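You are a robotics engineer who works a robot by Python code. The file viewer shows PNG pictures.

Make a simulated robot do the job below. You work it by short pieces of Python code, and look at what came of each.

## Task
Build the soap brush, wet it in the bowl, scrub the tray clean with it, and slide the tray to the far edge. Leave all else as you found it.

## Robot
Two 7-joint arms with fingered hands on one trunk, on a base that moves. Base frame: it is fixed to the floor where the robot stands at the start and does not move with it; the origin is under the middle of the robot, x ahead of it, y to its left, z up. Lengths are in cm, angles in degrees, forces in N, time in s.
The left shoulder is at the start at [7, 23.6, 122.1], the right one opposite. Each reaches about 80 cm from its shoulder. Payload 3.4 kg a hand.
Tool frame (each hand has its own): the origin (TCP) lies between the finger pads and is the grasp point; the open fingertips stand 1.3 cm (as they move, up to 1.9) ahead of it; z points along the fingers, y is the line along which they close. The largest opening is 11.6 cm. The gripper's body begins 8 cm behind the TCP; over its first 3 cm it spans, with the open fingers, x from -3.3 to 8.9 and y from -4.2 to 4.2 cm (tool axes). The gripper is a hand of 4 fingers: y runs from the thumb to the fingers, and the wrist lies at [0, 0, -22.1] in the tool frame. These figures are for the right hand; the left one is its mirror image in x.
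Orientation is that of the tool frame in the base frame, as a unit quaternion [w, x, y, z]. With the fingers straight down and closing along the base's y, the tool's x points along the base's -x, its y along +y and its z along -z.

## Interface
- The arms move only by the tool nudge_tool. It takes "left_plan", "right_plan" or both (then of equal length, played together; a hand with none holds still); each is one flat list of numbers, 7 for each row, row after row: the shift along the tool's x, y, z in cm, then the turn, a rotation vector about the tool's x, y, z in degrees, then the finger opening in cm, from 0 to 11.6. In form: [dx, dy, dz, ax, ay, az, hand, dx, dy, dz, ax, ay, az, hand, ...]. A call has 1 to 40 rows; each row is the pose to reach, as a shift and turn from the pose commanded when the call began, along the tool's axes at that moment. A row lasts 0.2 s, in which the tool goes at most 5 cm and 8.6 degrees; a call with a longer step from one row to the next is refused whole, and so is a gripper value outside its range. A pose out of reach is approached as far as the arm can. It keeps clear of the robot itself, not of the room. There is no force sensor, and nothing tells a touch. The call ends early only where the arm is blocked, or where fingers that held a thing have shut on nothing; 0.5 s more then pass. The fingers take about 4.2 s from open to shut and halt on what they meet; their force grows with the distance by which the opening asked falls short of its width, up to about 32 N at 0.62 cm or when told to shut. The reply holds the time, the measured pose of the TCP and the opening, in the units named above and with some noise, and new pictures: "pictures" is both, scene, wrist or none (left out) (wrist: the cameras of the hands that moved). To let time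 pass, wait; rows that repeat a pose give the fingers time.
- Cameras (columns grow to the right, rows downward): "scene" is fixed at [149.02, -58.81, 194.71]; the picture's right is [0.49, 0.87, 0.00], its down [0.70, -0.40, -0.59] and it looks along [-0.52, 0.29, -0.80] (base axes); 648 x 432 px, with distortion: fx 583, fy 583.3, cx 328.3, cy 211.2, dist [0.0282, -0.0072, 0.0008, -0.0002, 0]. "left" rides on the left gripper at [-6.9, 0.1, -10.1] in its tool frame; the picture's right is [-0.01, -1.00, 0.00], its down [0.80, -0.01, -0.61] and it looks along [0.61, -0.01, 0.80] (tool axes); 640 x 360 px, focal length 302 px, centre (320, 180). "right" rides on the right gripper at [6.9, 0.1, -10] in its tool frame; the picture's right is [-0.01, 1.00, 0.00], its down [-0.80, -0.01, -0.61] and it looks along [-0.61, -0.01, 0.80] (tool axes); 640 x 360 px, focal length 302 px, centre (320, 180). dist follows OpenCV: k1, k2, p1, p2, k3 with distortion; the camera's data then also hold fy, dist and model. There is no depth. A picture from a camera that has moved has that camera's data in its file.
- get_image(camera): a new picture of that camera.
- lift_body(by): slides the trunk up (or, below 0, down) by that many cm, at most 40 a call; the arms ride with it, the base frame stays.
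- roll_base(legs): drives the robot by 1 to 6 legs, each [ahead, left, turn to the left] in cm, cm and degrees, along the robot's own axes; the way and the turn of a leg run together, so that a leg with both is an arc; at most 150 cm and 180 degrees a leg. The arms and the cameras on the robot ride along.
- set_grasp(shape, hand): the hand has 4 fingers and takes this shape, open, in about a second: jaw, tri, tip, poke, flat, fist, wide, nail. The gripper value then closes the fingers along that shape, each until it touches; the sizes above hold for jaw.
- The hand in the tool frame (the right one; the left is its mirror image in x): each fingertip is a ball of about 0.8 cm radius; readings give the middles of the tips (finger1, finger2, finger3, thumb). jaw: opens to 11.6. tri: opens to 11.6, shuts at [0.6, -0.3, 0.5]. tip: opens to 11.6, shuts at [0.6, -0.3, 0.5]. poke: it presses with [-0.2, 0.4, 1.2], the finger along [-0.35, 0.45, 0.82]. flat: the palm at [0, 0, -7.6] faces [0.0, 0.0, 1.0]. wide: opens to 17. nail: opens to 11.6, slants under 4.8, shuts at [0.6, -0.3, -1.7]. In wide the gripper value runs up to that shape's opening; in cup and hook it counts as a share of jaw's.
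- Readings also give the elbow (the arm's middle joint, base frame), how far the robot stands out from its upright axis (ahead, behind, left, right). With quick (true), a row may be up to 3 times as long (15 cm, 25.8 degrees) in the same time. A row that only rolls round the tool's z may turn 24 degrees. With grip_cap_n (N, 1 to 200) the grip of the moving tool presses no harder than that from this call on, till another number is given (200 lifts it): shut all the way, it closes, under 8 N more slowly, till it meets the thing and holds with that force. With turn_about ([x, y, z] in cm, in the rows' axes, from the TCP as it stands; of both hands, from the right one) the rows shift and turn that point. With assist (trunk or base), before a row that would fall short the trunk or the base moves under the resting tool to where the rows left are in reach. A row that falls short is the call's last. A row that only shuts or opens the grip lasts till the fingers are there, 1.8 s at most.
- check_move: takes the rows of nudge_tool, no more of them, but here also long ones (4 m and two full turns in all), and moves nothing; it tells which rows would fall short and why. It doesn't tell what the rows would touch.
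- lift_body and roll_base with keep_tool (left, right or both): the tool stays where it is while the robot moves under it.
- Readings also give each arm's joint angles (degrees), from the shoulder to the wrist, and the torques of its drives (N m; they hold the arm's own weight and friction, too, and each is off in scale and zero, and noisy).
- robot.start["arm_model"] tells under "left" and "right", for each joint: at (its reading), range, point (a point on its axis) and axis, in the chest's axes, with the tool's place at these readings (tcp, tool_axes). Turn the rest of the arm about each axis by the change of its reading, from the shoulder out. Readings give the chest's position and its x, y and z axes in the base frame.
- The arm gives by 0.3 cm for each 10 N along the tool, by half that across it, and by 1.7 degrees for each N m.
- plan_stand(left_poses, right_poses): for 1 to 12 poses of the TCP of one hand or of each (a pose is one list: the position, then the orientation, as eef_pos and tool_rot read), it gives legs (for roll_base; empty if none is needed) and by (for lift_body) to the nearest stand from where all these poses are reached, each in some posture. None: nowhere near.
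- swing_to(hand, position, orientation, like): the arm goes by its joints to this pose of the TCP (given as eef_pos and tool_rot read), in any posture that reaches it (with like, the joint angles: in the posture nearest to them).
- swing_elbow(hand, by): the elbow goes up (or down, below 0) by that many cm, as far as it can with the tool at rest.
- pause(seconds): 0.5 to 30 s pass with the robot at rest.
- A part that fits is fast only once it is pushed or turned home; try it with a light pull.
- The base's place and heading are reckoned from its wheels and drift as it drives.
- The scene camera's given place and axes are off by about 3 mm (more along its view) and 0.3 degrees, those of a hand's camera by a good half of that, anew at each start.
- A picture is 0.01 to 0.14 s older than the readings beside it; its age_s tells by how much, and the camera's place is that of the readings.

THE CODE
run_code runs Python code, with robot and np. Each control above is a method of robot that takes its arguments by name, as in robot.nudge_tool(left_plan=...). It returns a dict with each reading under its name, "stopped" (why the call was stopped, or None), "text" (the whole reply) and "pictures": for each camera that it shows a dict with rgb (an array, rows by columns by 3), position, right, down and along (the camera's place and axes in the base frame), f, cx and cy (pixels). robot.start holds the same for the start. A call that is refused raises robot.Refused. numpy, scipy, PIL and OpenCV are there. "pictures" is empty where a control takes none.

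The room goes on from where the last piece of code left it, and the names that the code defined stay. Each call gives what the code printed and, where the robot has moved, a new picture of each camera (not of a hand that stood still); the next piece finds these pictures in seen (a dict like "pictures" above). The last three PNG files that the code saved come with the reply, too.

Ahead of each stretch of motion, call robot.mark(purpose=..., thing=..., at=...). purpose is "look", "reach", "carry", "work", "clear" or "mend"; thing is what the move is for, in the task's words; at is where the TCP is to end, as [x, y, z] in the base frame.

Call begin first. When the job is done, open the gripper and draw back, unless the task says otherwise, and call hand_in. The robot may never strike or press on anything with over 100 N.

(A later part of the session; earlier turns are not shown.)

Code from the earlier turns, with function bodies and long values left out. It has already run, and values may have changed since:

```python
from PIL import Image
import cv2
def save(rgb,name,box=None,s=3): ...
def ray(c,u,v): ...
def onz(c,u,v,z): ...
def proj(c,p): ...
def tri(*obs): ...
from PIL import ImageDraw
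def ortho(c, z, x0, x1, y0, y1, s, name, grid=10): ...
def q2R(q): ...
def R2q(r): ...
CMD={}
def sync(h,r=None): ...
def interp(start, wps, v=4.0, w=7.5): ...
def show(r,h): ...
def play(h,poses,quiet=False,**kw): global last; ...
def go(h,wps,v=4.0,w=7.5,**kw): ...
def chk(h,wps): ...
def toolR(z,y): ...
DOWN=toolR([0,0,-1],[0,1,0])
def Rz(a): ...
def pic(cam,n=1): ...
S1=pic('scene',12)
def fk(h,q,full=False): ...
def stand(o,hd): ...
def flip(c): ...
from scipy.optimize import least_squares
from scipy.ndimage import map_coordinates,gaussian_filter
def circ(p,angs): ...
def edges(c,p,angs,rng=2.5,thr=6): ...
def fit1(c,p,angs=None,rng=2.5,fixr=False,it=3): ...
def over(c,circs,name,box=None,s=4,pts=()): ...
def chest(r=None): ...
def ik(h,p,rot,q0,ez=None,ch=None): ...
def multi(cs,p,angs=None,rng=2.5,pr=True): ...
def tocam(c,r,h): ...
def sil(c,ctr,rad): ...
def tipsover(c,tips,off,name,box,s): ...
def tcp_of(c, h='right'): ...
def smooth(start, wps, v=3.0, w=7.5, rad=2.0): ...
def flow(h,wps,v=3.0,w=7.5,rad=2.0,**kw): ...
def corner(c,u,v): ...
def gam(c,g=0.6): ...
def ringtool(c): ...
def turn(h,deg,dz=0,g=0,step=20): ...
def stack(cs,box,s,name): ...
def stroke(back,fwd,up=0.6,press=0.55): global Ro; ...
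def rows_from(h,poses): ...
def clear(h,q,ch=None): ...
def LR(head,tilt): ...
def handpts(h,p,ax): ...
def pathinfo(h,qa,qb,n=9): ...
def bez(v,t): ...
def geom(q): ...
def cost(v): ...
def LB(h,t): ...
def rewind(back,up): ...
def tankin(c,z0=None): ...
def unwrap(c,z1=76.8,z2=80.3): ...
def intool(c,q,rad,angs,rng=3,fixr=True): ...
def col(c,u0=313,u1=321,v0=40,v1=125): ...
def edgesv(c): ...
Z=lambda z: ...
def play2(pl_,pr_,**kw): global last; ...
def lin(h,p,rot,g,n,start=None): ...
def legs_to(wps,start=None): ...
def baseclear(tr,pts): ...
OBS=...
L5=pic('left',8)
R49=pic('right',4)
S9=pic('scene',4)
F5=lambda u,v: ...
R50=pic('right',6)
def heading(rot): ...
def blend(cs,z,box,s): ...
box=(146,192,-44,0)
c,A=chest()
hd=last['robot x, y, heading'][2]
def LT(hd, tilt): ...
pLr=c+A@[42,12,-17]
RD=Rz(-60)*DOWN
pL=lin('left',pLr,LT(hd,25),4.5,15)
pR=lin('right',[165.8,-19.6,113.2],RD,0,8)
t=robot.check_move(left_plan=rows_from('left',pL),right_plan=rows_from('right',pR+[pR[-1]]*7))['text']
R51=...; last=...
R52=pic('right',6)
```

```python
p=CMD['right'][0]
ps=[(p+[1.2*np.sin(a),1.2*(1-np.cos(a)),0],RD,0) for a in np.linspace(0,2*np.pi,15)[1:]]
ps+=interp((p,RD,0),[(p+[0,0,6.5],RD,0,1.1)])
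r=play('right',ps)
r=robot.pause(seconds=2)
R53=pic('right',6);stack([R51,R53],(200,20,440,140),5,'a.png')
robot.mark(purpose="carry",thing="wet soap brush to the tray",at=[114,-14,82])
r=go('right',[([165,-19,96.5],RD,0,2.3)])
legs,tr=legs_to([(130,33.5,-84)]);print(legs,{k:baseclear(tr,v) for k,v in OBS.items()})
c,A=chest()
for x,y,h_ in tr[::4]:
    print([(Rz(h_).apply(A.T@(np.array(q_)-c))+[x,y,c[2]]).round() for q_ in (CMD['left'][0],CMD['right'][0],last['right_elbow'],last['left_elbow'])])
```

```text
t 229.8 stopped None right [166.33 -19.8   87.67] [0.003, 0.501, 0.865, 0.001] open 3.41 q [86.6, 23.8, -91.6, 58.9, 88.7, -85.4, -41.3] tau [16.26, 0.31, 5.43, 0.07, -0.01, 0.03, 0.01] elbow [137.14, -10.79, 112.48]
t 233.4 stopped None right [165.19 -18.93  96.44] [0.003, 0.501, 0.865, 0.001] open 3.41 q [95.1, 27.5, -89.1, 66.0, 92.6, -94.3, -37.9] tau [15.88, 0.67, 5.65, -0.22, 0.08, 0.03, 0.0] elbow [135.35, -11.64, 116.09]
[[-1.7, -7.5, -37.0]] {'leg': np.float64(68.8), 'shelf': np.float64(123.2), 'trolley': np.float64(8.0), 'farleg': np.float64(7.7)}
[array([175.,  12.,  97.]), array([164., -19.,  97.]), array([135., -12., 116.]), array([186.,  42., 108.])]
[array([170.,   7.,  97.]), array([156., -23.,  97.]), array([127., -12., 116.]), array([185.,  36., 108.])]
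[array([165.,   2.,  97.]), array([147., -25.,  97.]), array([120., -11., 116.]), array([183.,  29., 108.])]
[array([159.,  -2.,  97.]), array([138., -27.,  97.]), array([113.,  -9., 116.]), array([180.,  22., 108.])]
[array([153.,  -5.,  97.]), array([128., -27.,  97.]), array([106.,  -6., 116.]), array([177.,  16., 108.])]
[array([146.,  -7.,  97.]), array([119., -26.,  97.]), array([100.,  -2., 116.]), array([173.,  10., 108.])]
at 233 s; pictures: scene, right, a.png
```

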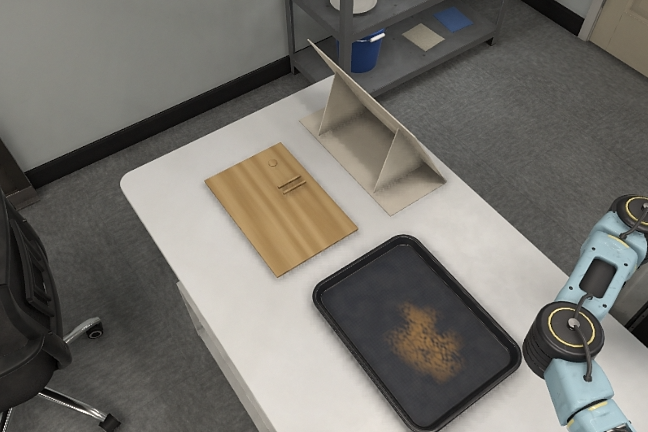

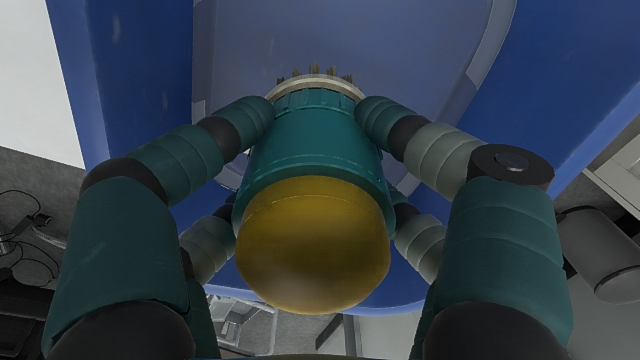

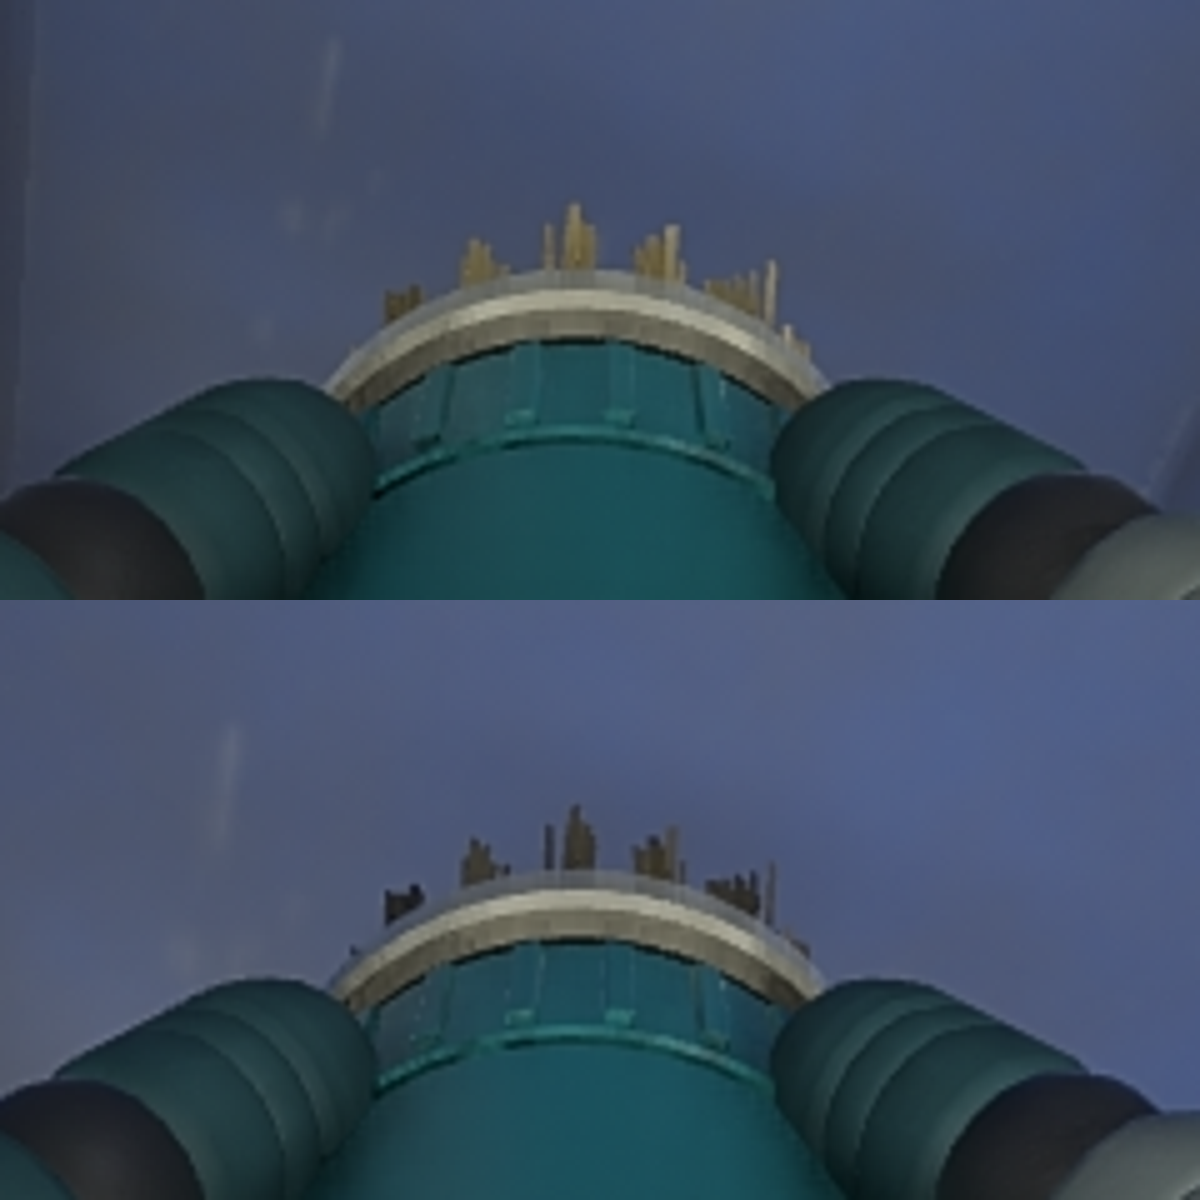

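```python
r=robot.roll_base(legs=legs);last=r;print(r['stopped'],r['robot x, y, heading'],r['chest position']);show(r,'right');show(r,'left');sync('left');sync('right')
R54=pic('right',8);L8=pic('left',8);S10=pic('scene',6)
ortho(L8,75.8,85,140,-35,15,16,'a.png',5)
ortho(R54,75.8,85,140,-55,-5,16,'b.png',5)
save(flip(L8),'c.png',None,2)
```

```text
None [130.1, 33.59, -83.4] [130.27, 33.36, 113.87]
t 236.8 stopped None right [120.26 -26.32  96.58] [0.0, 0.747, 0.665, -0.001] open 3.41 q [95.1, 27.0, -89.2, 65.3, 92.7, -94.7, -38.2] tau [15.31, 1.0, 5.81, 0.24, 0.01, 0.09, 0.03] elbow [100.96, -2.22, 116.28]
t 236.8 stopped None left [146.96  -6.96  96.82] [0.014, -0.056, 0.974, -0.217] open 4.49 q [72.0, 44.0, -66.2, 133.0, -118.2, 103.5, 78.9] tau [9.08, 1.62, 5.96, 1.03, -0.33, -0.2, -0.1] elbow [173.72, 10.84, 108.2]
at 237 s; pictures: scene, right, left, a.png, b.png, c.png
```

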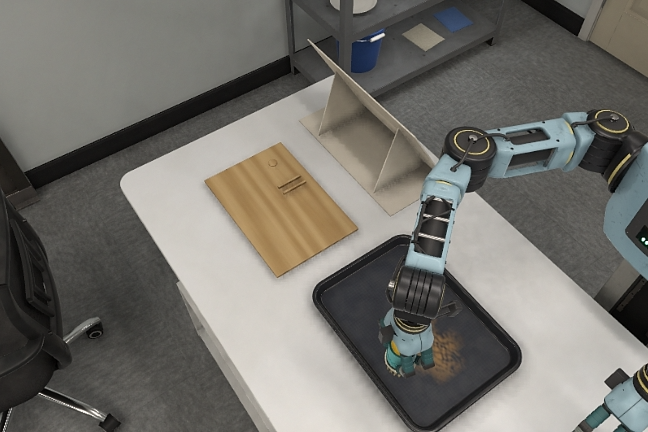

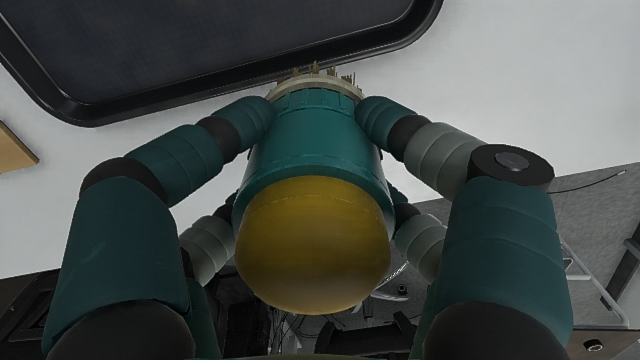

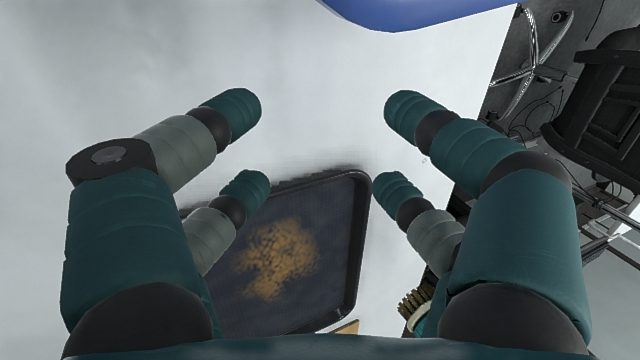

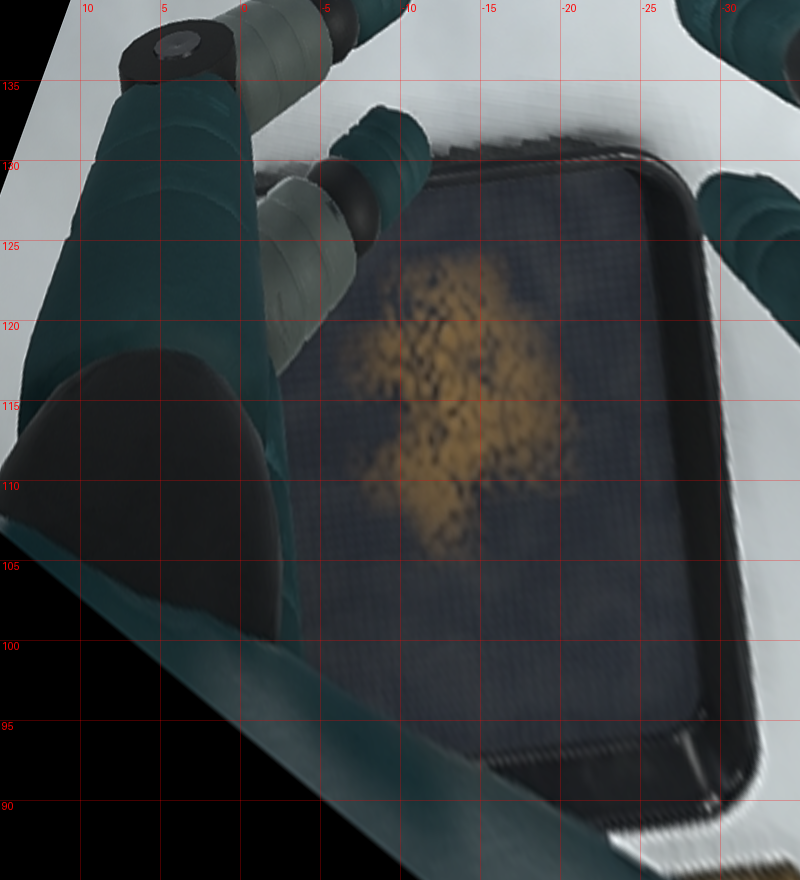

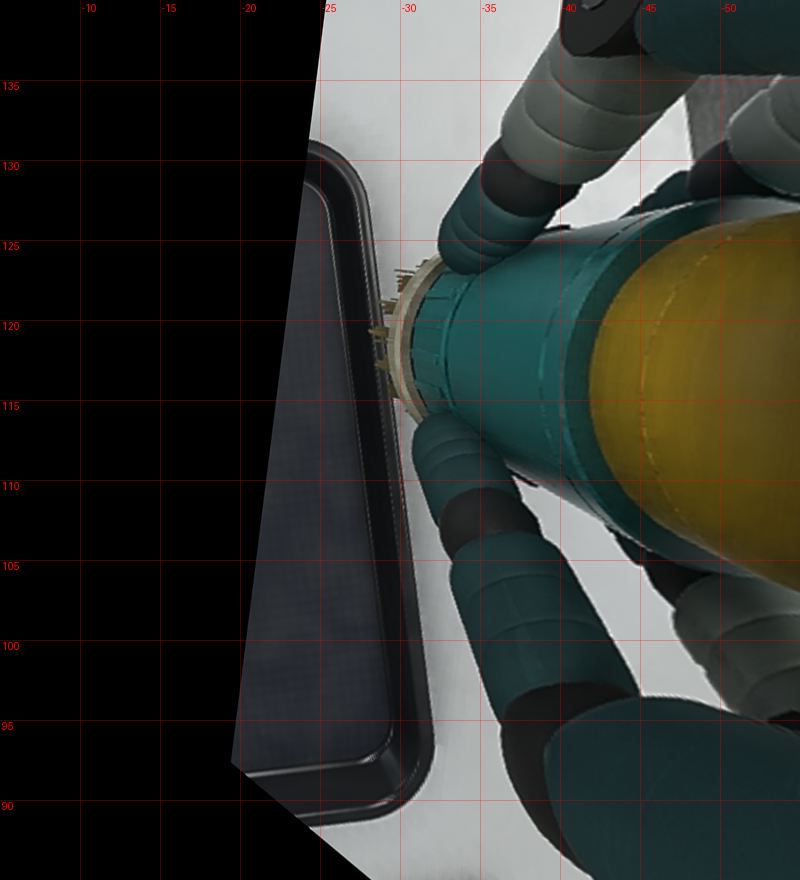

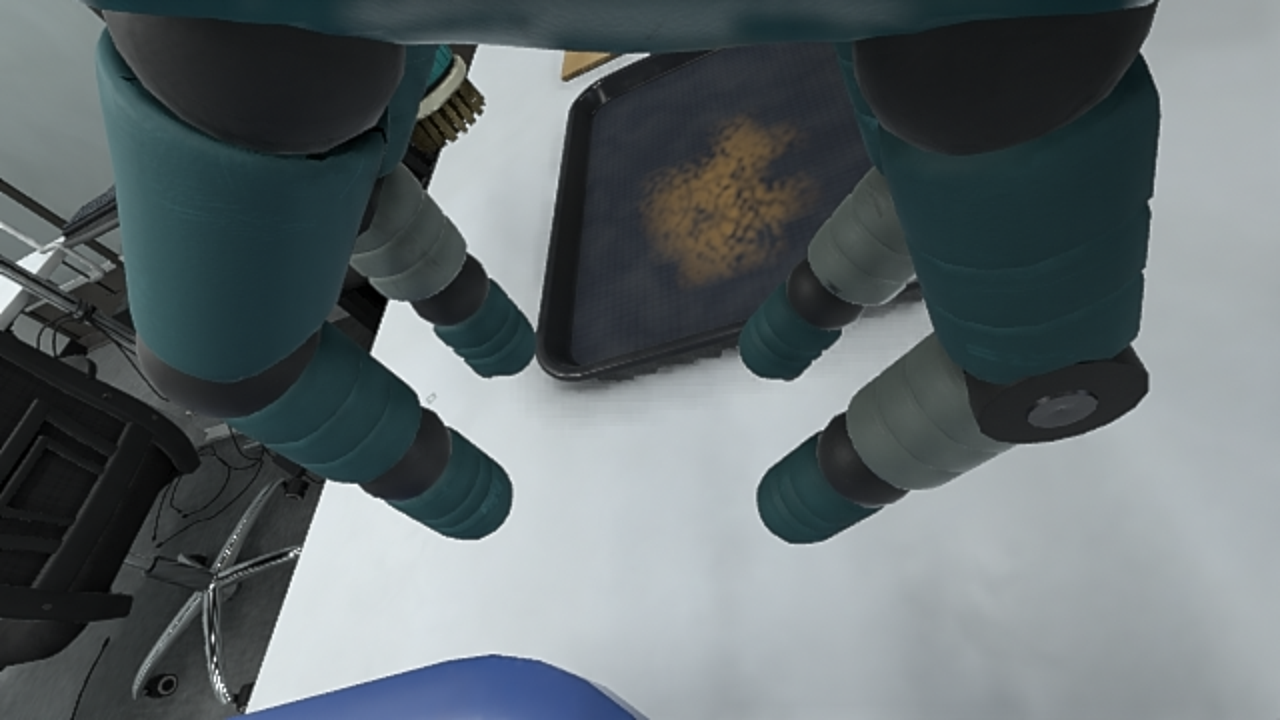

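```python
def rrect(cx,cy,ang,a,b,rad,z,n=160):
    pts=[]
    for k,(sx,sy) in enumerate(((1,1),(-1,1),(-1,-1),(1,-1))):
        t=np.radians(np.linspace(90*k,90*k+90,8));arc=np.stack([sx*(a-rad)+rad*np.cos(t),sy*(b-rad)+rad*np.sin(t)],1);pts.append(arc)
    out=[]
    for k in range(4):
        out.append(pts[k]);out.append(pts[k][-1]+np.linspace(0,1,26)[1:-1,None]*(pts[(k+1)%4][0]-pts[k][-1]))
    o=np.vstack(out);return Rz(ang).apply(np.c_[o,np.zeros(len(o))])+[cx,cy,z]
def sdf(W,cx,cy,ang,a,b,rad):
    q=np.abs(Rz(-ang).apply(W-[cx,cy,0])[:,:2])-[a-rad,b-rad]
    return np.linalg.norm(np.maximum(q,0),axis=1)+np.minimum(q.max(1),0)-rad
def trayedges(c,m,rng=1.6):
    X0=rrect(*m[:3],m[3]-rng,m[4]-rng,m[5]-rng,m[6]);X1=rrect(*m[:3],m[3]+rng,m[4]+rng,m[5]+rng,m[6])
    ok=((X0-c['position'])@c['along']>3);A_,B_=proj(c,X0),proj(c,X1);im=c['rgb'].astype(float);g=im.min(2);Hh,Ww=g.shape;out=[]
    for a,b,o in zip(A_,B_,ok):
        if not o or min(a[0],b[0])<1 or max(a[0],b[0])>Ww-2 or min(a[1],b[1])<1 or max(a[1],b[1])>Hh-2: continue
        Q=a+np.linspace(0,1,120)[:,None]*(b-a);pr=map_coordinates(g,[Q[:,1],Q[:,0]],order=1)
        sat=map_coordinates(im[...,1]-im[...,0],[Q[:,1],Q[:,0]],order=1)
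        if pr[-1]<120 or np.median(pr[:30])>80 or sat.max()>14: continue
        th=(pr[-10:].mean()*0.85+35)/2;j=np.where(pr<th)[0].max();out.append(Q[j])
    return np.array(out)
def trayfit(cs,m,free,rng=1.6):
    m=np.array(m,float)
    for it in range(2):
        E=[(c,trayedges(c,m,rng)) for c in cs];rays=[ray(c,u,v) for c,e in E for u,v in e];O=np.array([x[0] for x in rays]);D=np.array([x[1] for x in rays])
        def f(x):
            mm=m.copy();mm[free]=x;W=O+D*((mm[6]-O[:,2])/D[:,2])[:,None];return sdf(W,*mm[:6])
        s=least_squares(f,m[free],loss='soft_l1',f_scale=0.08);m[free]=s.x
    return m,[len(e) for c,e in E],round(float(np.median(np.abs(s.fun))),3)
mS=trayfit([S9],[109.2,-15,6,20.6,15.1,3.8,77.2],[0,1,2,3,4,5]);print('scene',mS)
m0=mS[0].copy();m0[:3]+=[.8,1.2,.5];m0[6]=77.3
for n,c_ in dict(R54=R54,L8=L8,R50=R50,R49=R49).items(): print(n,trayfit([c_],m0,[0,1,2]),trayfit([c_],m0,[0,1,2,6])[0])
mO=trayfit([R54,L8],m0,[0,1,2,6]);print(mO)
```

```text
scene (array([109.13, -14.92,   5.59,  20.33,  15.2 ,   4.8 ,  77.2 ]), [119], 0.013)
R54 (array([109.26, -14.51,   6.93,  20.33,  15.2 ,   4.8 ,  77.3 ]), [26], 0.03) [109.44 -14.38   7.05  20.33  15.2    4.8   77.54]
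L8 (array([111.29, -13.92,   6.49,  20.33,  15.2 ,   4.8 ,  77.3 ]), [56], 0.052) [111.67 -13.52   6.65  20.33  15.2    4.8   77.73]
R50 (array([109.45, -14.49,   6.59,  20.33,  15.2 ,   4.8 ,  77.3 ]), [41], 0.019) [109.87 -13.85   6.58  20.33  15.2    4.8   78.71]
R49 (array([109.29, -14.04,   6.39,  20.33,  15.2 ,   4.8 ,  77.3 ]), [61], 0.024) [109.13 -13.97   6.46  20.33  15.2    4.8   77.5 ]
(array([109.23, -14.73,   6.62,  20.33,  15.2 ,   4.8 ,  76.59]), [28, 38], 0.047)
at 237 s; pictures: none, as the robot has not moved
```

```python
TR=np.array([109.6,-14.2,0]);TA=6.7
def UV(u,v,z): return TR+Rz(TA).apply([u,v,z])
RLc=LT(TA+225,20);RSc=Rz(TA)*DOWN
pLh=UV(18.0,12.9,76.9)-RLc.apply([0,0,0.5+4.5])
n=14
pL=lin('left',pLh,RLc,3.6,n);p0=CMD['left'][0]
pL=[(np.append((p0+(pLh-p0)*np.sin(np.pi/2*(i+1)/n))[:2],p[2]),r_,g) for i,(p,r_,g) in enumerate(pL)]
pR=lin('right',UV(-4,-1,83.5),RSc,0,n)
t=robot.check_move(left_plan=rows_from('left',pL),right_plan=rows_from('right',pR))['text'];print(t)
qq=np.array(last['right_joint angles'])
for uv in ((-5,-1),(-5,4),(0,6),(12,-5)):
    for ez in (113,108):
        q_,e,el=ik('right',UV(*uv,80.5),RSc,qq,ez);print(uv,q_.round(),e,el.round(),clear('right',q_)[0].round(1))
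```

```text
every row is in reach
left fingertips at the last pose, as now bent (base frame): [[130.3, 3.0, 80.1], [127.3, 5.3, 80.1], [123.7, 0.8, 82.2], [126.7, -1.6, 82.2]]
right fingertips at the last pose, as now bent (base frame): [[103.5, -13.5, 83.0], [107.2, -12.7, 83.0], [107.8, -17.7, 83.0], [104.0, -17.9, 83.0]]
(-5, -1) [  90.   63. -110.  101.   86.  -70. -141.] 0.0 [ 86.   6. 113.] [14.  13.6 30.5]
(-5, -1) [  65.   64.  -78.  101.   77.  -81. -143.] 0.0 [ 86.   8. 108.] [10.7 10.5 30.5]
(-5, 4) [  91.   71. -111.  113.   82.  -71. -137.] 0.0 [ 84.  10. 113.] [14.5 13.  27.3]
(-5, 4) [  55.   71.  -71.  113.   74.  -81. -139.] 0.0 [ 84.  11. 108.] [12.  10.8 27.3]
(0, 6) [  91.   67. -112.  120.   79.  -71. -125.] 0.0 [ 85.   8. 113.] [14.1 13.7 30.6]
(0, 6) [  61.   68.  -79.  120.   73.  -81. -128.] 0.0 [ 85.  10. 108.] [11.2 11.  30.6]
(12, -5) [  90.   32. -110.   88.   91.  -70. -124.] 0.0 [ 98.  -2. 113.] [21.9 21.9 46.5]
(12, -5) [  76.   35.  -91.   88.   79.  -81. -125.] 0.0 [ 97.  -1. 108.] [18.7 18.7 46.5]
at 237 s; pictures: scene
```

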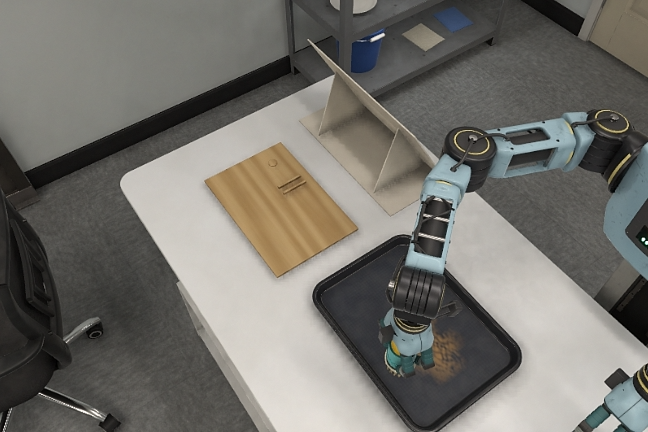

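```python
robot.mark(purpose="reach",thing="tray's rim, to steady it",at=UV(18,12.9,77.3).tolist())
pR=lin('right',UV(0,-5,83),RSc,0,n)
r=play2(pL,pR)
L9=pic('left',8);R55=pic('right',8);print(r['left_fingertips'])
TLc=tocam(L9,last,'left');print(TLc['position'])
TLc['position']=np.array([-6.9,0.1,-10.1])
tipsover(TLc,last['left_fingertips'],np.zeros(3),'a.png',(190,70,460,230),5)
def overpts(c,sets,name,box=None,s=2.5):
    box=box or (0,0,c['rgb'].shape[1],c['rgb'].shape[0])
    im=Image.fromarray(gam(c,.65)).crop(box);im=im.resize((int(im.width*s),int(im.height*s)),Image.BICUBIC);d=ImageDraw.Draw(im)
    for X,colr in zip(sets,[(255,0,255),(255,255,0),(0,255,0),(255,0,0)]):
        X=X[(X-c['position'])@c['along']>2]
        for u,v in (proj(c,X)+.5-np.array(box[:2]))*s: d.ellipse([u-1.5,v-1.5,u+1.5,v+1.5],fill=colr)
    im.save(name)
overpts(L9,[rrect(*TR[:2],TA,20.33,15.2,4.8,77.3),rrect(*TR[:2],TA,18.2,13.1,2.8,75.6)],'b.png')
```

```text
t 240.3 stopped None left [126.97   1.99  81.66] [-0.056, 0.325, 0.93, -0.163] open 3.5 q [63.7, 16.2, -93.6, 121.7, -134.8, 84.3, 60.4] tau [7.94, -0.76, 5.89, 3.18, -0.31, -0.32, -0.07] elbow [162.15, 6.44, 101.72]
t 240.3 stopped None right [110.03 -18.94  82.82] [0.003, -0.059, 0.998, 0.003] open 3.41 q [82.6, 52.9, -95.3, 93.4, 85.0, -79.0, -138.8] tau [11.88, 1.71, 6.51, 0.86, -0.02, 0.16, 0.01] elbow [89.74, 3.57, 111.13]
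[[-1.94, 2.59, 0.56], [1.86, 2.52, 0.5], [1.92, -2.63, 0.5], [-1.93, -2.66, 0.45]]
[ -7.03   0.23 -10.01]
at 240 s; pictures: scene, right, left, a.png, b.png
```

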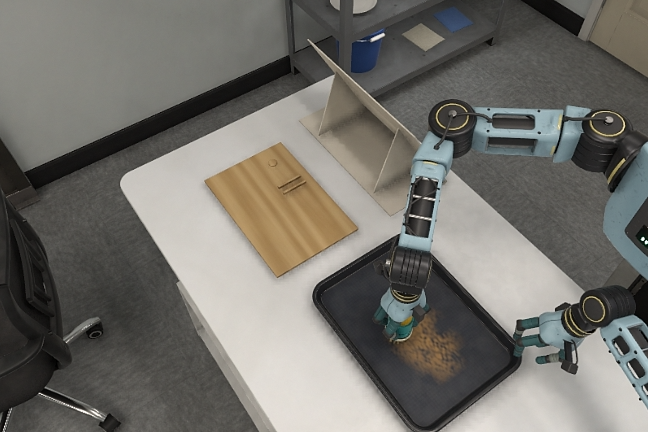

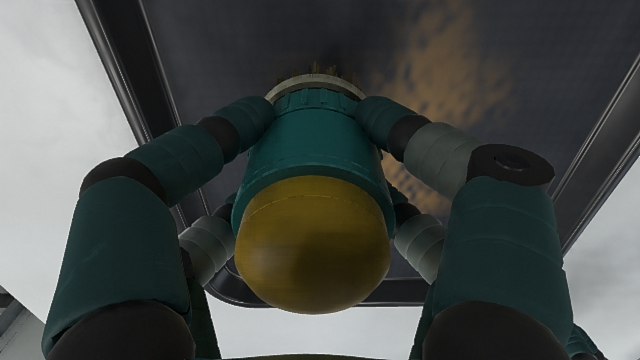

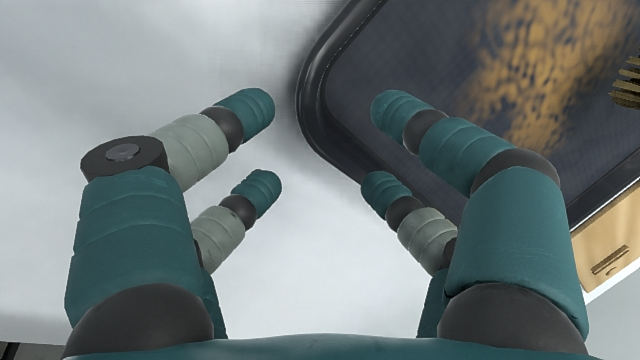

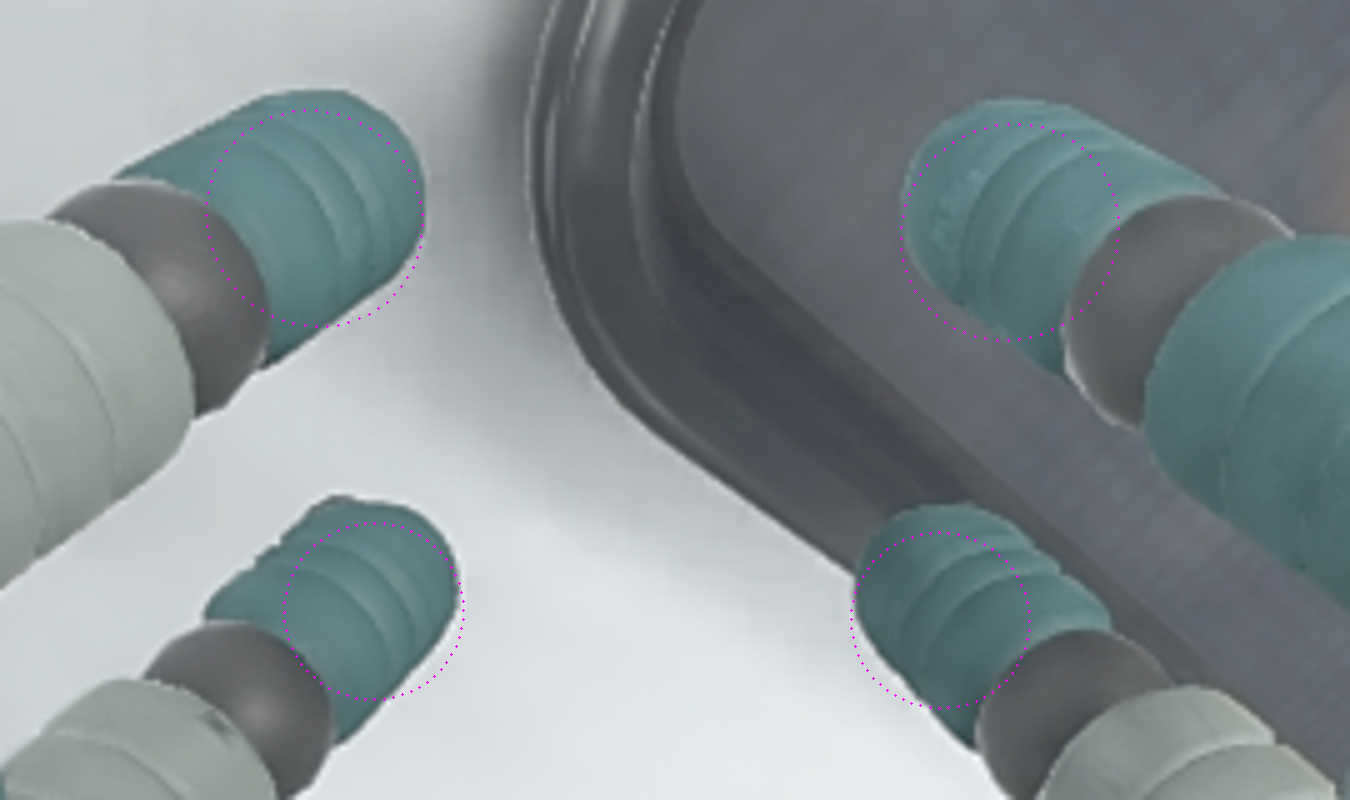

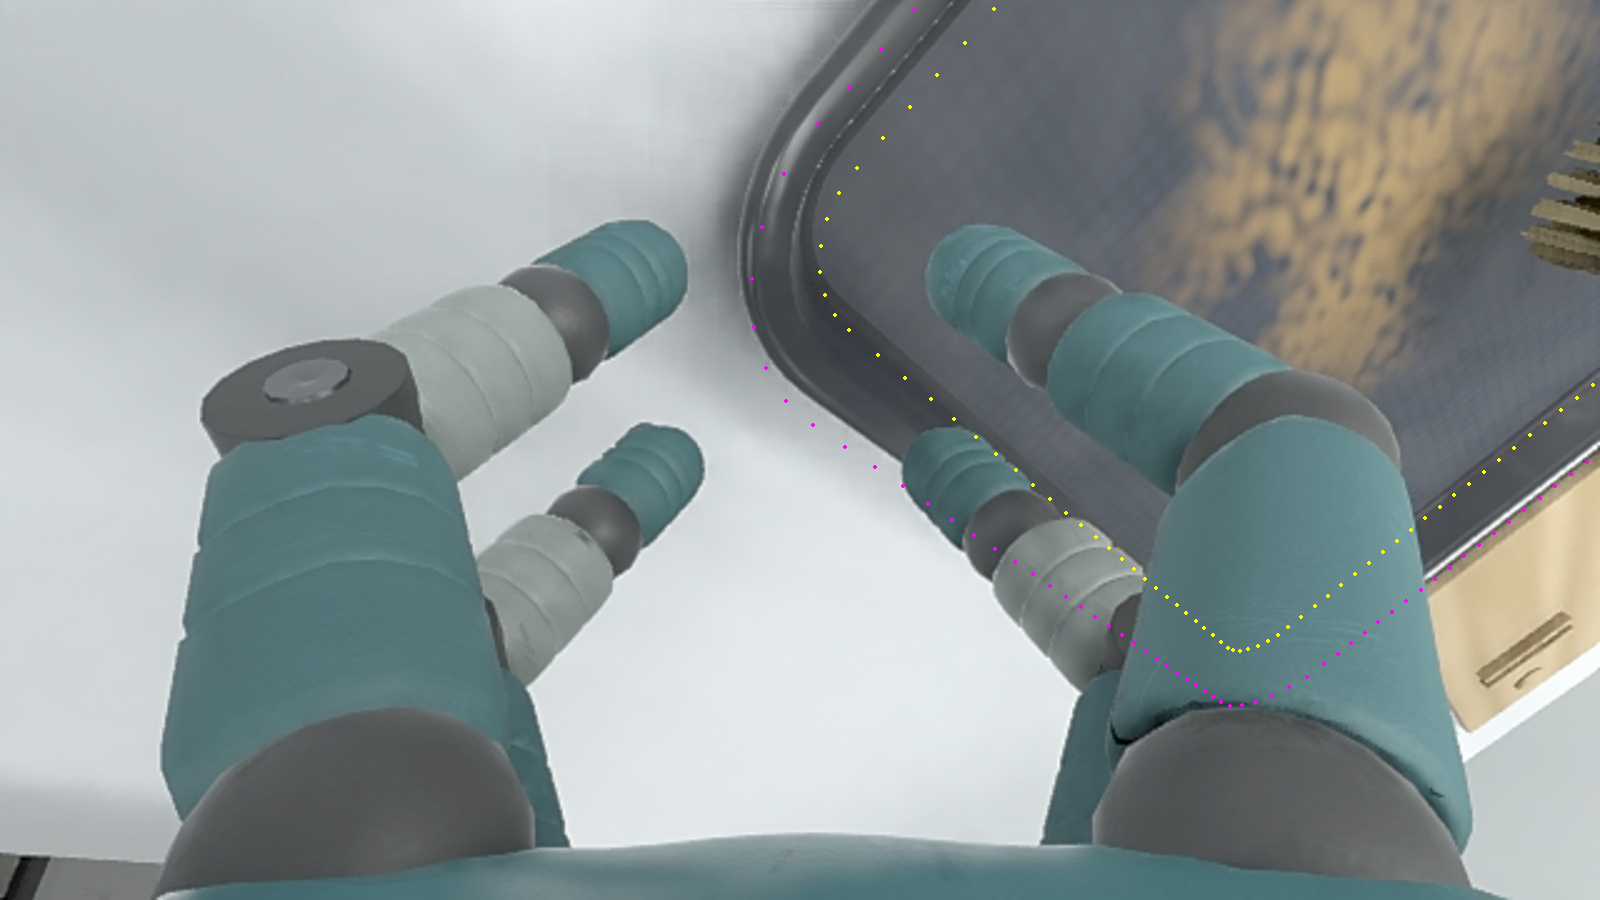

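```python
m0=np.array([110.3,-14.5,6.7,20.33,15.2,4.8,77.3])
mL=trayfit([L9],m0,[0,1],rng=1.0);print(mL,trayfit([L9],m0,[0,1,6],rng=1.0));mR=trayfit([R55],m0,[0,1,2],rng=1.2);print(mR,trayfit([R55],m0,[0,1,2,6],rng=1.2))
TRL=np.append(mL[0][:2],0)+RLc.apply([0.18,0,0]);print(TRL)
tg=TRL+Rz(TA).apply([18.05,12.95,77.0])-RLc.apply([0,0,0.5])
r=go('left',[(tg-RLc.apply([0,0,2.6]),RLc,3.0,1.5),(tg,RLc,2.8,0.7)]);print(r['left_fingertips'])
L10=pic('left',8)
overpts(L10,[rrect(*mL[0][:3],20.33,15.2,4.8,77.3),rrect(*mL[0][:3],18.2,13.1,2.8,75.6)],'b.png',(160,30,480,270),4)
```

```text
(array([110.61, -14.61,   6.7 ,  20.33,  15.2 ,   4.8 ,  77.3 ]), [9], 0.034) (array([110.28, -14.49,   6.7 ,  20.33,  15.2 ,   4.8 ,  76.61]), [10], 0.037)
(array([109.92, -14.63,   8.58,  20.33,  15.2 ,   4.8 ,  77.3 ]), [33], 0.092) (array([109.69, -14.64,   7.63,  20.33,  15.2 ,   4.8 ,  77.41]), [33], 0.051)
[110.47 -14.49   0.  ]
t 242.1 stopped None left [127.06   0.65  77.46] [-0.056, 0.325, 0.93, -0.163] open 2.71 q [60.7, 16.3, -96.8, 115.6, -138.8, 78.4, 57.9] tau [7.85, -0.74, 6.0, 2.93, -0.32, -0.39, -0.12] elbow [162.0, 7.04, 100.36]
[[-1.92, 2.16, 0.47], [1.92, 2.2, 0.56], [1.94, -2.16, 0.49], [-1.96, -2.22, 0.43]]
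at 242 s; pictures: scene, left, b.png
```

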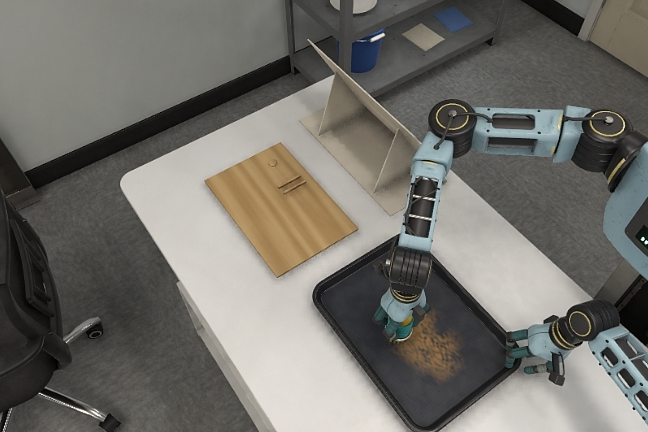

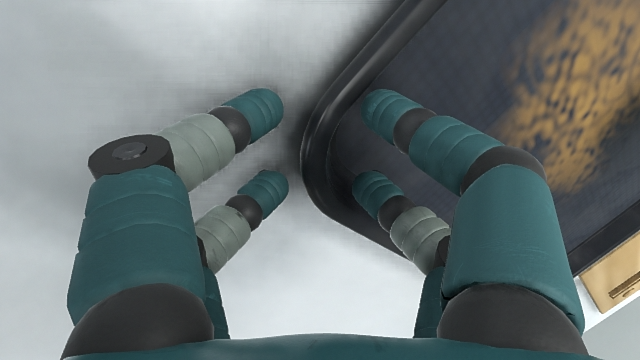

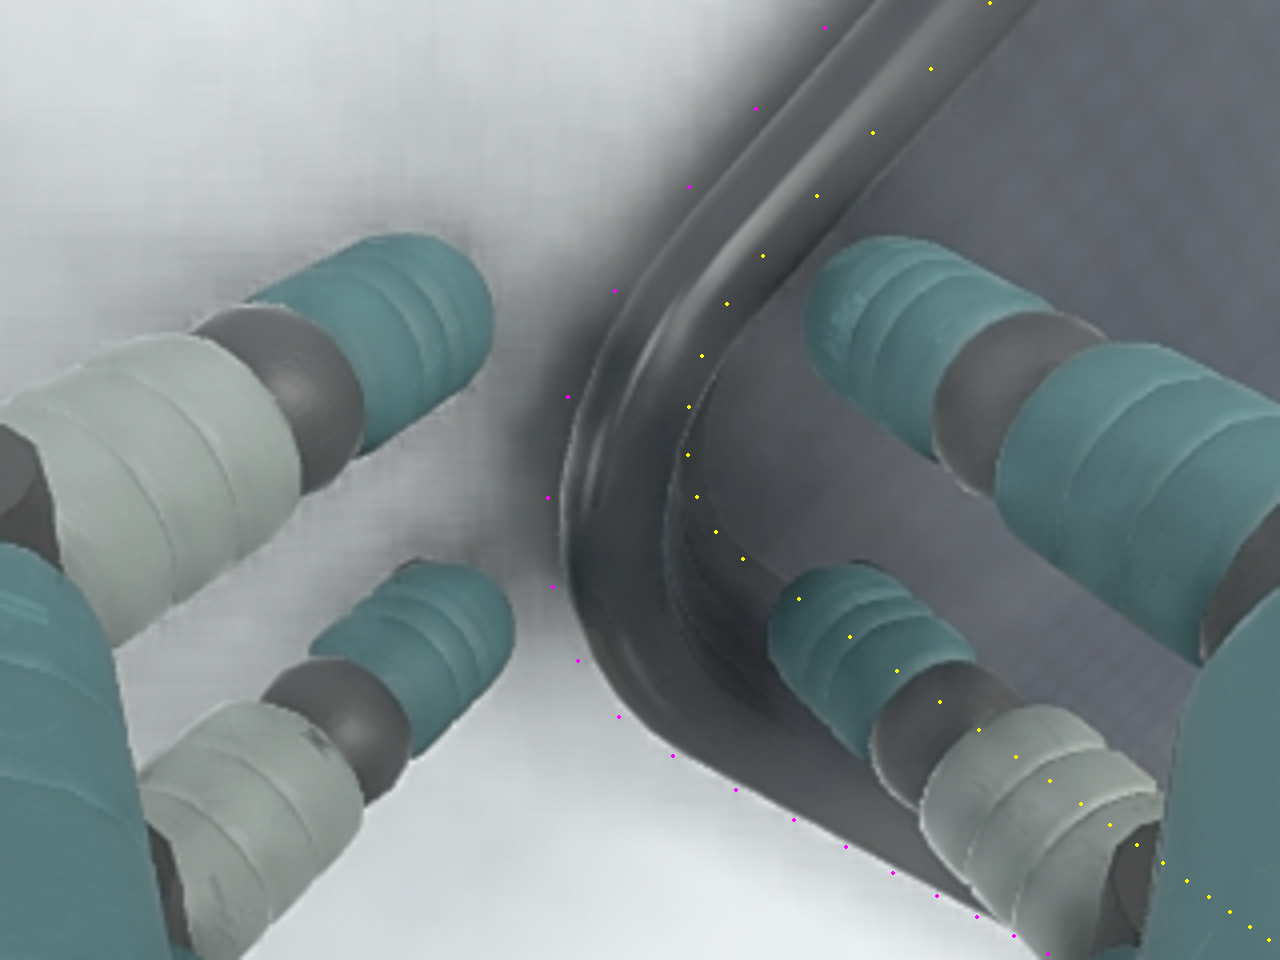

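```python
p=CMD['left'][0]+Rz(TA+225).apply([0.25,0,0])+[0,0,-0.15]
r=play('left',[(p,RLc,2.2),(p,RLc,0),(p,RLc,0)],grip_cap_n=22);print(r['left_fingertips'])
L11=pic('left',8);S11=pic('scene',6);print(trayfit([S11],mS[0],[0,1,2]))
robot.mark(purpose="work",thing="scrub the tray with the soap brush",at=UV(5,0,80.3).tolist())
p=CMD['right'][0]
r=go('right',[([p[0],p[1],81.3],RSc,0,0.9),([p[0],p[1],80.45],RSc,0,0.3)]);print(r['right_fingertips'])
R56=pic('right',6);print(tcp_of(R56)[0])
save(gam(L11,.65),'a.png',(160,30,480,270),4)
```

```text
t 244.4 stopped None left [126.81   0.31  77.29] [-0.053, 0.325, 0.93, -0.166] open 1.58 q [60.7, 15.8, -97.0, 114.9, -139.2, 78.3, 57.8] tau [8.35, -1.56, 5.95, 3.31, -0.09, -0.54, 0.02] elbow [161.96, 6.68, 100.36]
[[-1.94, 0.69, 0.34], [1.93, 1.52, 0.4], [1.89, -0.76, 0.44], [-1.78, -1.35, 0.17]]
(array([109.14, -14.9 ,   5.64,  20.33,  15.2 ,   4.8 ,  77.2 ]), [103], 0.016)
t 246.0 stopped None right [109.99 -19.09  80.46] [0.001, -0.058, 0.998, -0.001] open 3.42 q [80.0, 51.9, -96.0, 91.8, 83.1, -76.2, -138.9] tau [10.92, 1.98, 5.68, 0.43, -0.04, 0.15, -0.02] elbow [90.42, 3.15, 110.09]
[[1.88, 2.19, 0.35], [-1.93, 2.46, 0.44], [-1.87, -2.49, 0.46], [1.9, -2.21, 0.41]]
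[110.04 -19.27  80.56]
at 246 s; pictures: scene, right, left, a.png
```

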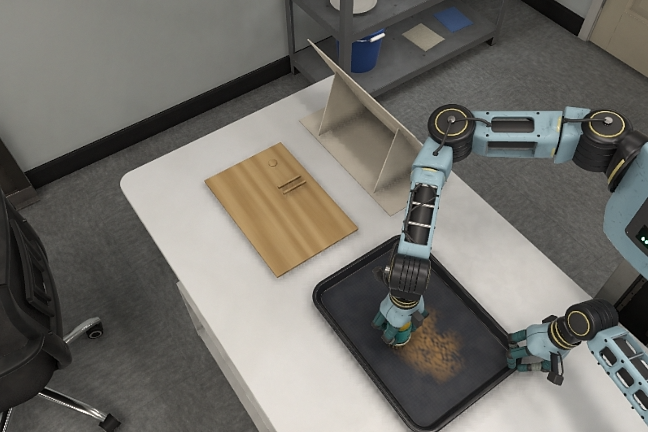

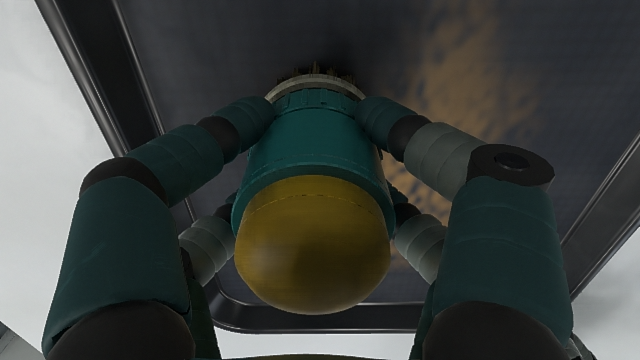

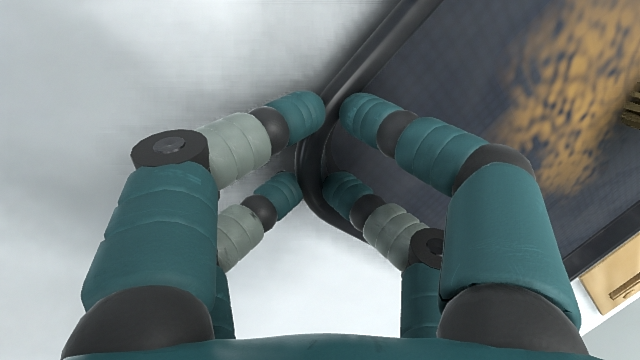

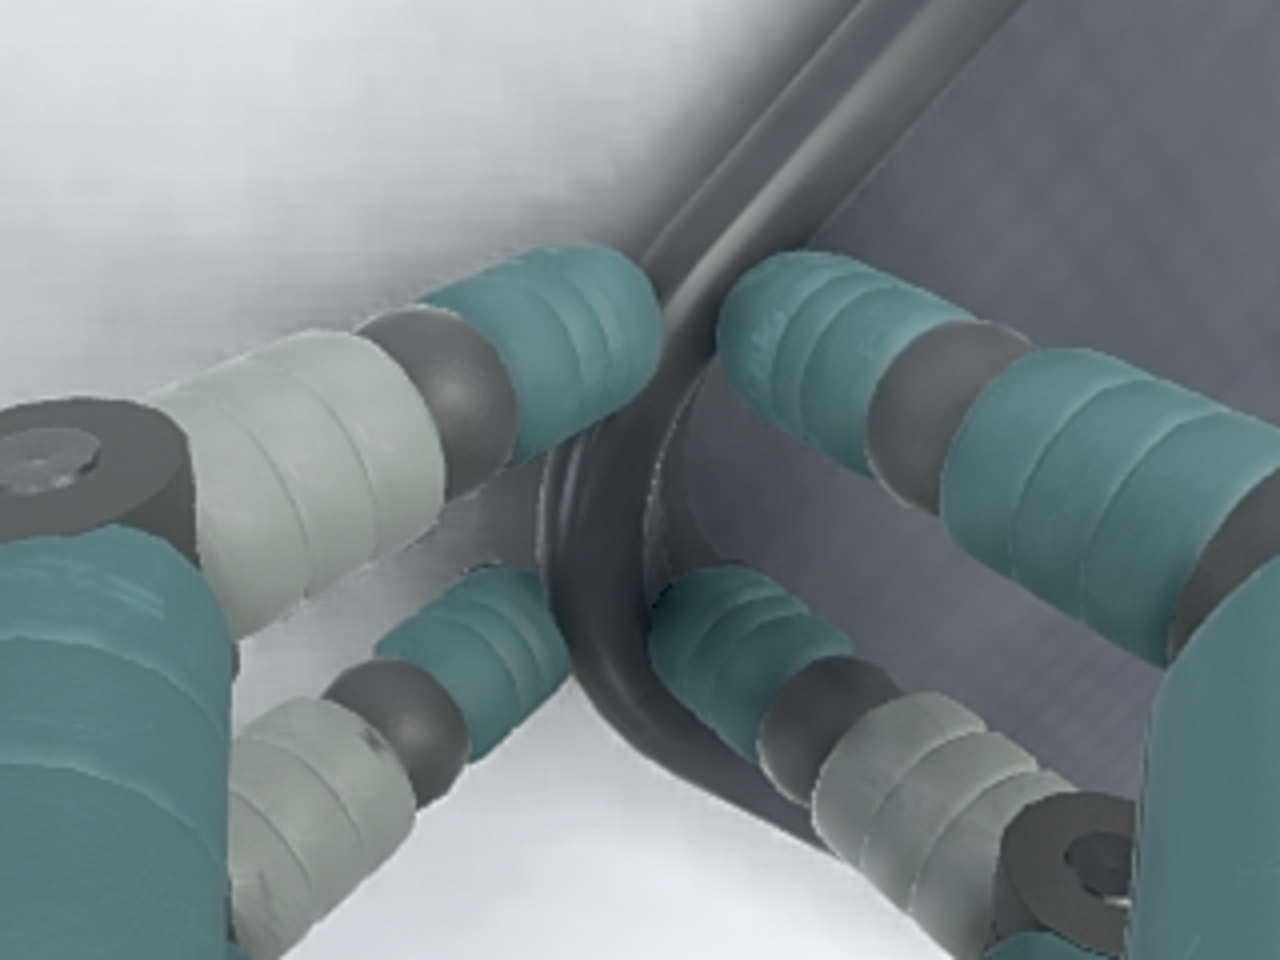

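```python
def traymap(c,m,z=75.6,s=10):
    us=np.arange(-19,19,1/s);vs=np.arange(-14,14,1/s);U,V_=np.meshgrid(us,vs)
    X=Rz(m[2]).apply(np.c_[U.ravel(),V_.ravel(),np.zeros(U.size)])+[m[0],m[1],z]
    p=X-c['position'];a=p@c['along'];x=p@c['right']/a;y=p@c['down']/a
    if c.get('dist') is not None:
        k1,k2,p1,p2,k3=c['dist'];r2=x*x+y*y;f=1+k1*r2+k2*r2*r2
        x,y=x*f+2*p1*x*y+p2*(r2+2*x*x),y*f+p1*(r2+2*y*y)+2*p2*x*y
    return cv2.remap(c['rgb'],(c['cx']+c['f']*x).reshape(U.shape).astype(np.float32),(c['cy']+c.get('fy',c['f'])*y).reshape(U.shape).astype(np.float32),cv2.INTER_LINEAR),U,V_
def dirtimg(c,m):
    im,U,V_=traymap(c,m);d=im[...,0].astype(float)-im[...,2]
    hm=cv2.applyColorMap(np.clip((d+14)*6,0,255).astype(np.uint8),cv2.COLORMAP_JET)[...,::-1]
    o=np.hstack([np.clip(im*1.7,0,255).astype(np.uint8),hm]).copy()
    for k in (0,380):
        for u in range(-15,19,5): o[:,k+(u+19)*10]//=2
    for v in range(-10,14,5): o[(v+14)*10]//=2
    return o
im,U,V_=traymap(S1,mS[0]);d0=cv2.GaussianBlur(im[...,0].astype(float)-im[...,2],(0,0),3);DM=(d0>-2)&(np.abs(U)<17)&(np.abs(V_)<12)
for v in range(-9,9): 
    k=DM&(np.abs(V_-v)<0.5);print(v,(U[k].min().round(1),U[k].max().round(1)) if k.any() else None,end='; ')
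TR=np.array([109.85,-14.55,0])
def lanes(vs,inset=0.8):
    out=[]
    for i,v in enumerate(vs):
        k=DM&(np.abs(V_-v)<1.5);a,b=U[k].min()+inset,min(U[k].max()-inset,13.3)
        out+=[(a,v),(b,v)] if i%2==0 else [(b,v),(a,v)]
    return out
ZS=80.15
wp=lanes([-6.3,-4.3,-2.3,-0.3,1.8,3.9,6.0]);print(np.round(wp,1))
Image.fromarray(dirtimg(S1,mS[0])).resize((1520,560)).save('a.png')
ps=interp(CMD['right'],[(UV(u,v,ZS),RSc,0) for u,v in wp],v=2.6);print(len(ps))
print(robot.check_move(right_plan=rows_from('right',[(UV(u,v,ZS),RSc,0) for u,v in wp]))['text'])
```

```text
-9 (np.float64(10.5), np.float64(16.9)); -8 (np.float64(-1.6), np.float64(16.9)); -7 (np.float64(-2.5), np.float64(16.9)); -6 (np.float64(-2.7), np.float64(15.8)); -5 (np.float64(-2.7), np.float64(14.9)); -4 (np.float64(-2.5), np.float64(16.9)); -3 (np.float64(-2.5), np.float64(16.9)); -2 (np.float64(-2.6), np.float64(16.9)); -1 (np.float64(-7.7), np.float64(16.9)); 0 (np.float64(-7.8), np.float64(16.9)); 1 (np.float64(-13.1), np.float64(16.9)); 2 (np.float64(-6.8), np.float64(16.9)); 3 (np.float64(-12.0), np.float64(16.9)); 4 (np.float64(-11.9), np.float64(16.9)); 5 (np.float64(-3.8), np.float64(16.9)); 6 (np.float64(-2.7), np.float64(16.9)); 7 (np.float64(-2.4), np.float64(10.1)); 8 (np.float64(-1.1), np.float64(16.9)); [[ -1.9  -6.3]
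 [ 13.3  -6.3]
 [ 13.3  -4.3]
 [ -1.9  -4.3]
 [ -3.6  -2.3]
 [ 13.3  -2.3]
 [ 13.3  -0.3]
 [ -7.   -0.3]
 [-12.3   1.8]
 [ 13.3   1.8]
 [ 13.3   3.9]
 [-11.2   3.9]
 [ -3.    6. ]
 [ 13.3   6. ]]
67
every row is in reach
right fingertips at the last pose, as now bent (base frame): [[120.1, -4.9, 79.7], [123.9, -4.1, 79.7], [124.5, -9.1, 79.7], [120.6, -9.2, 79.7]]
at 246 s; pictures: scene, a.png
```

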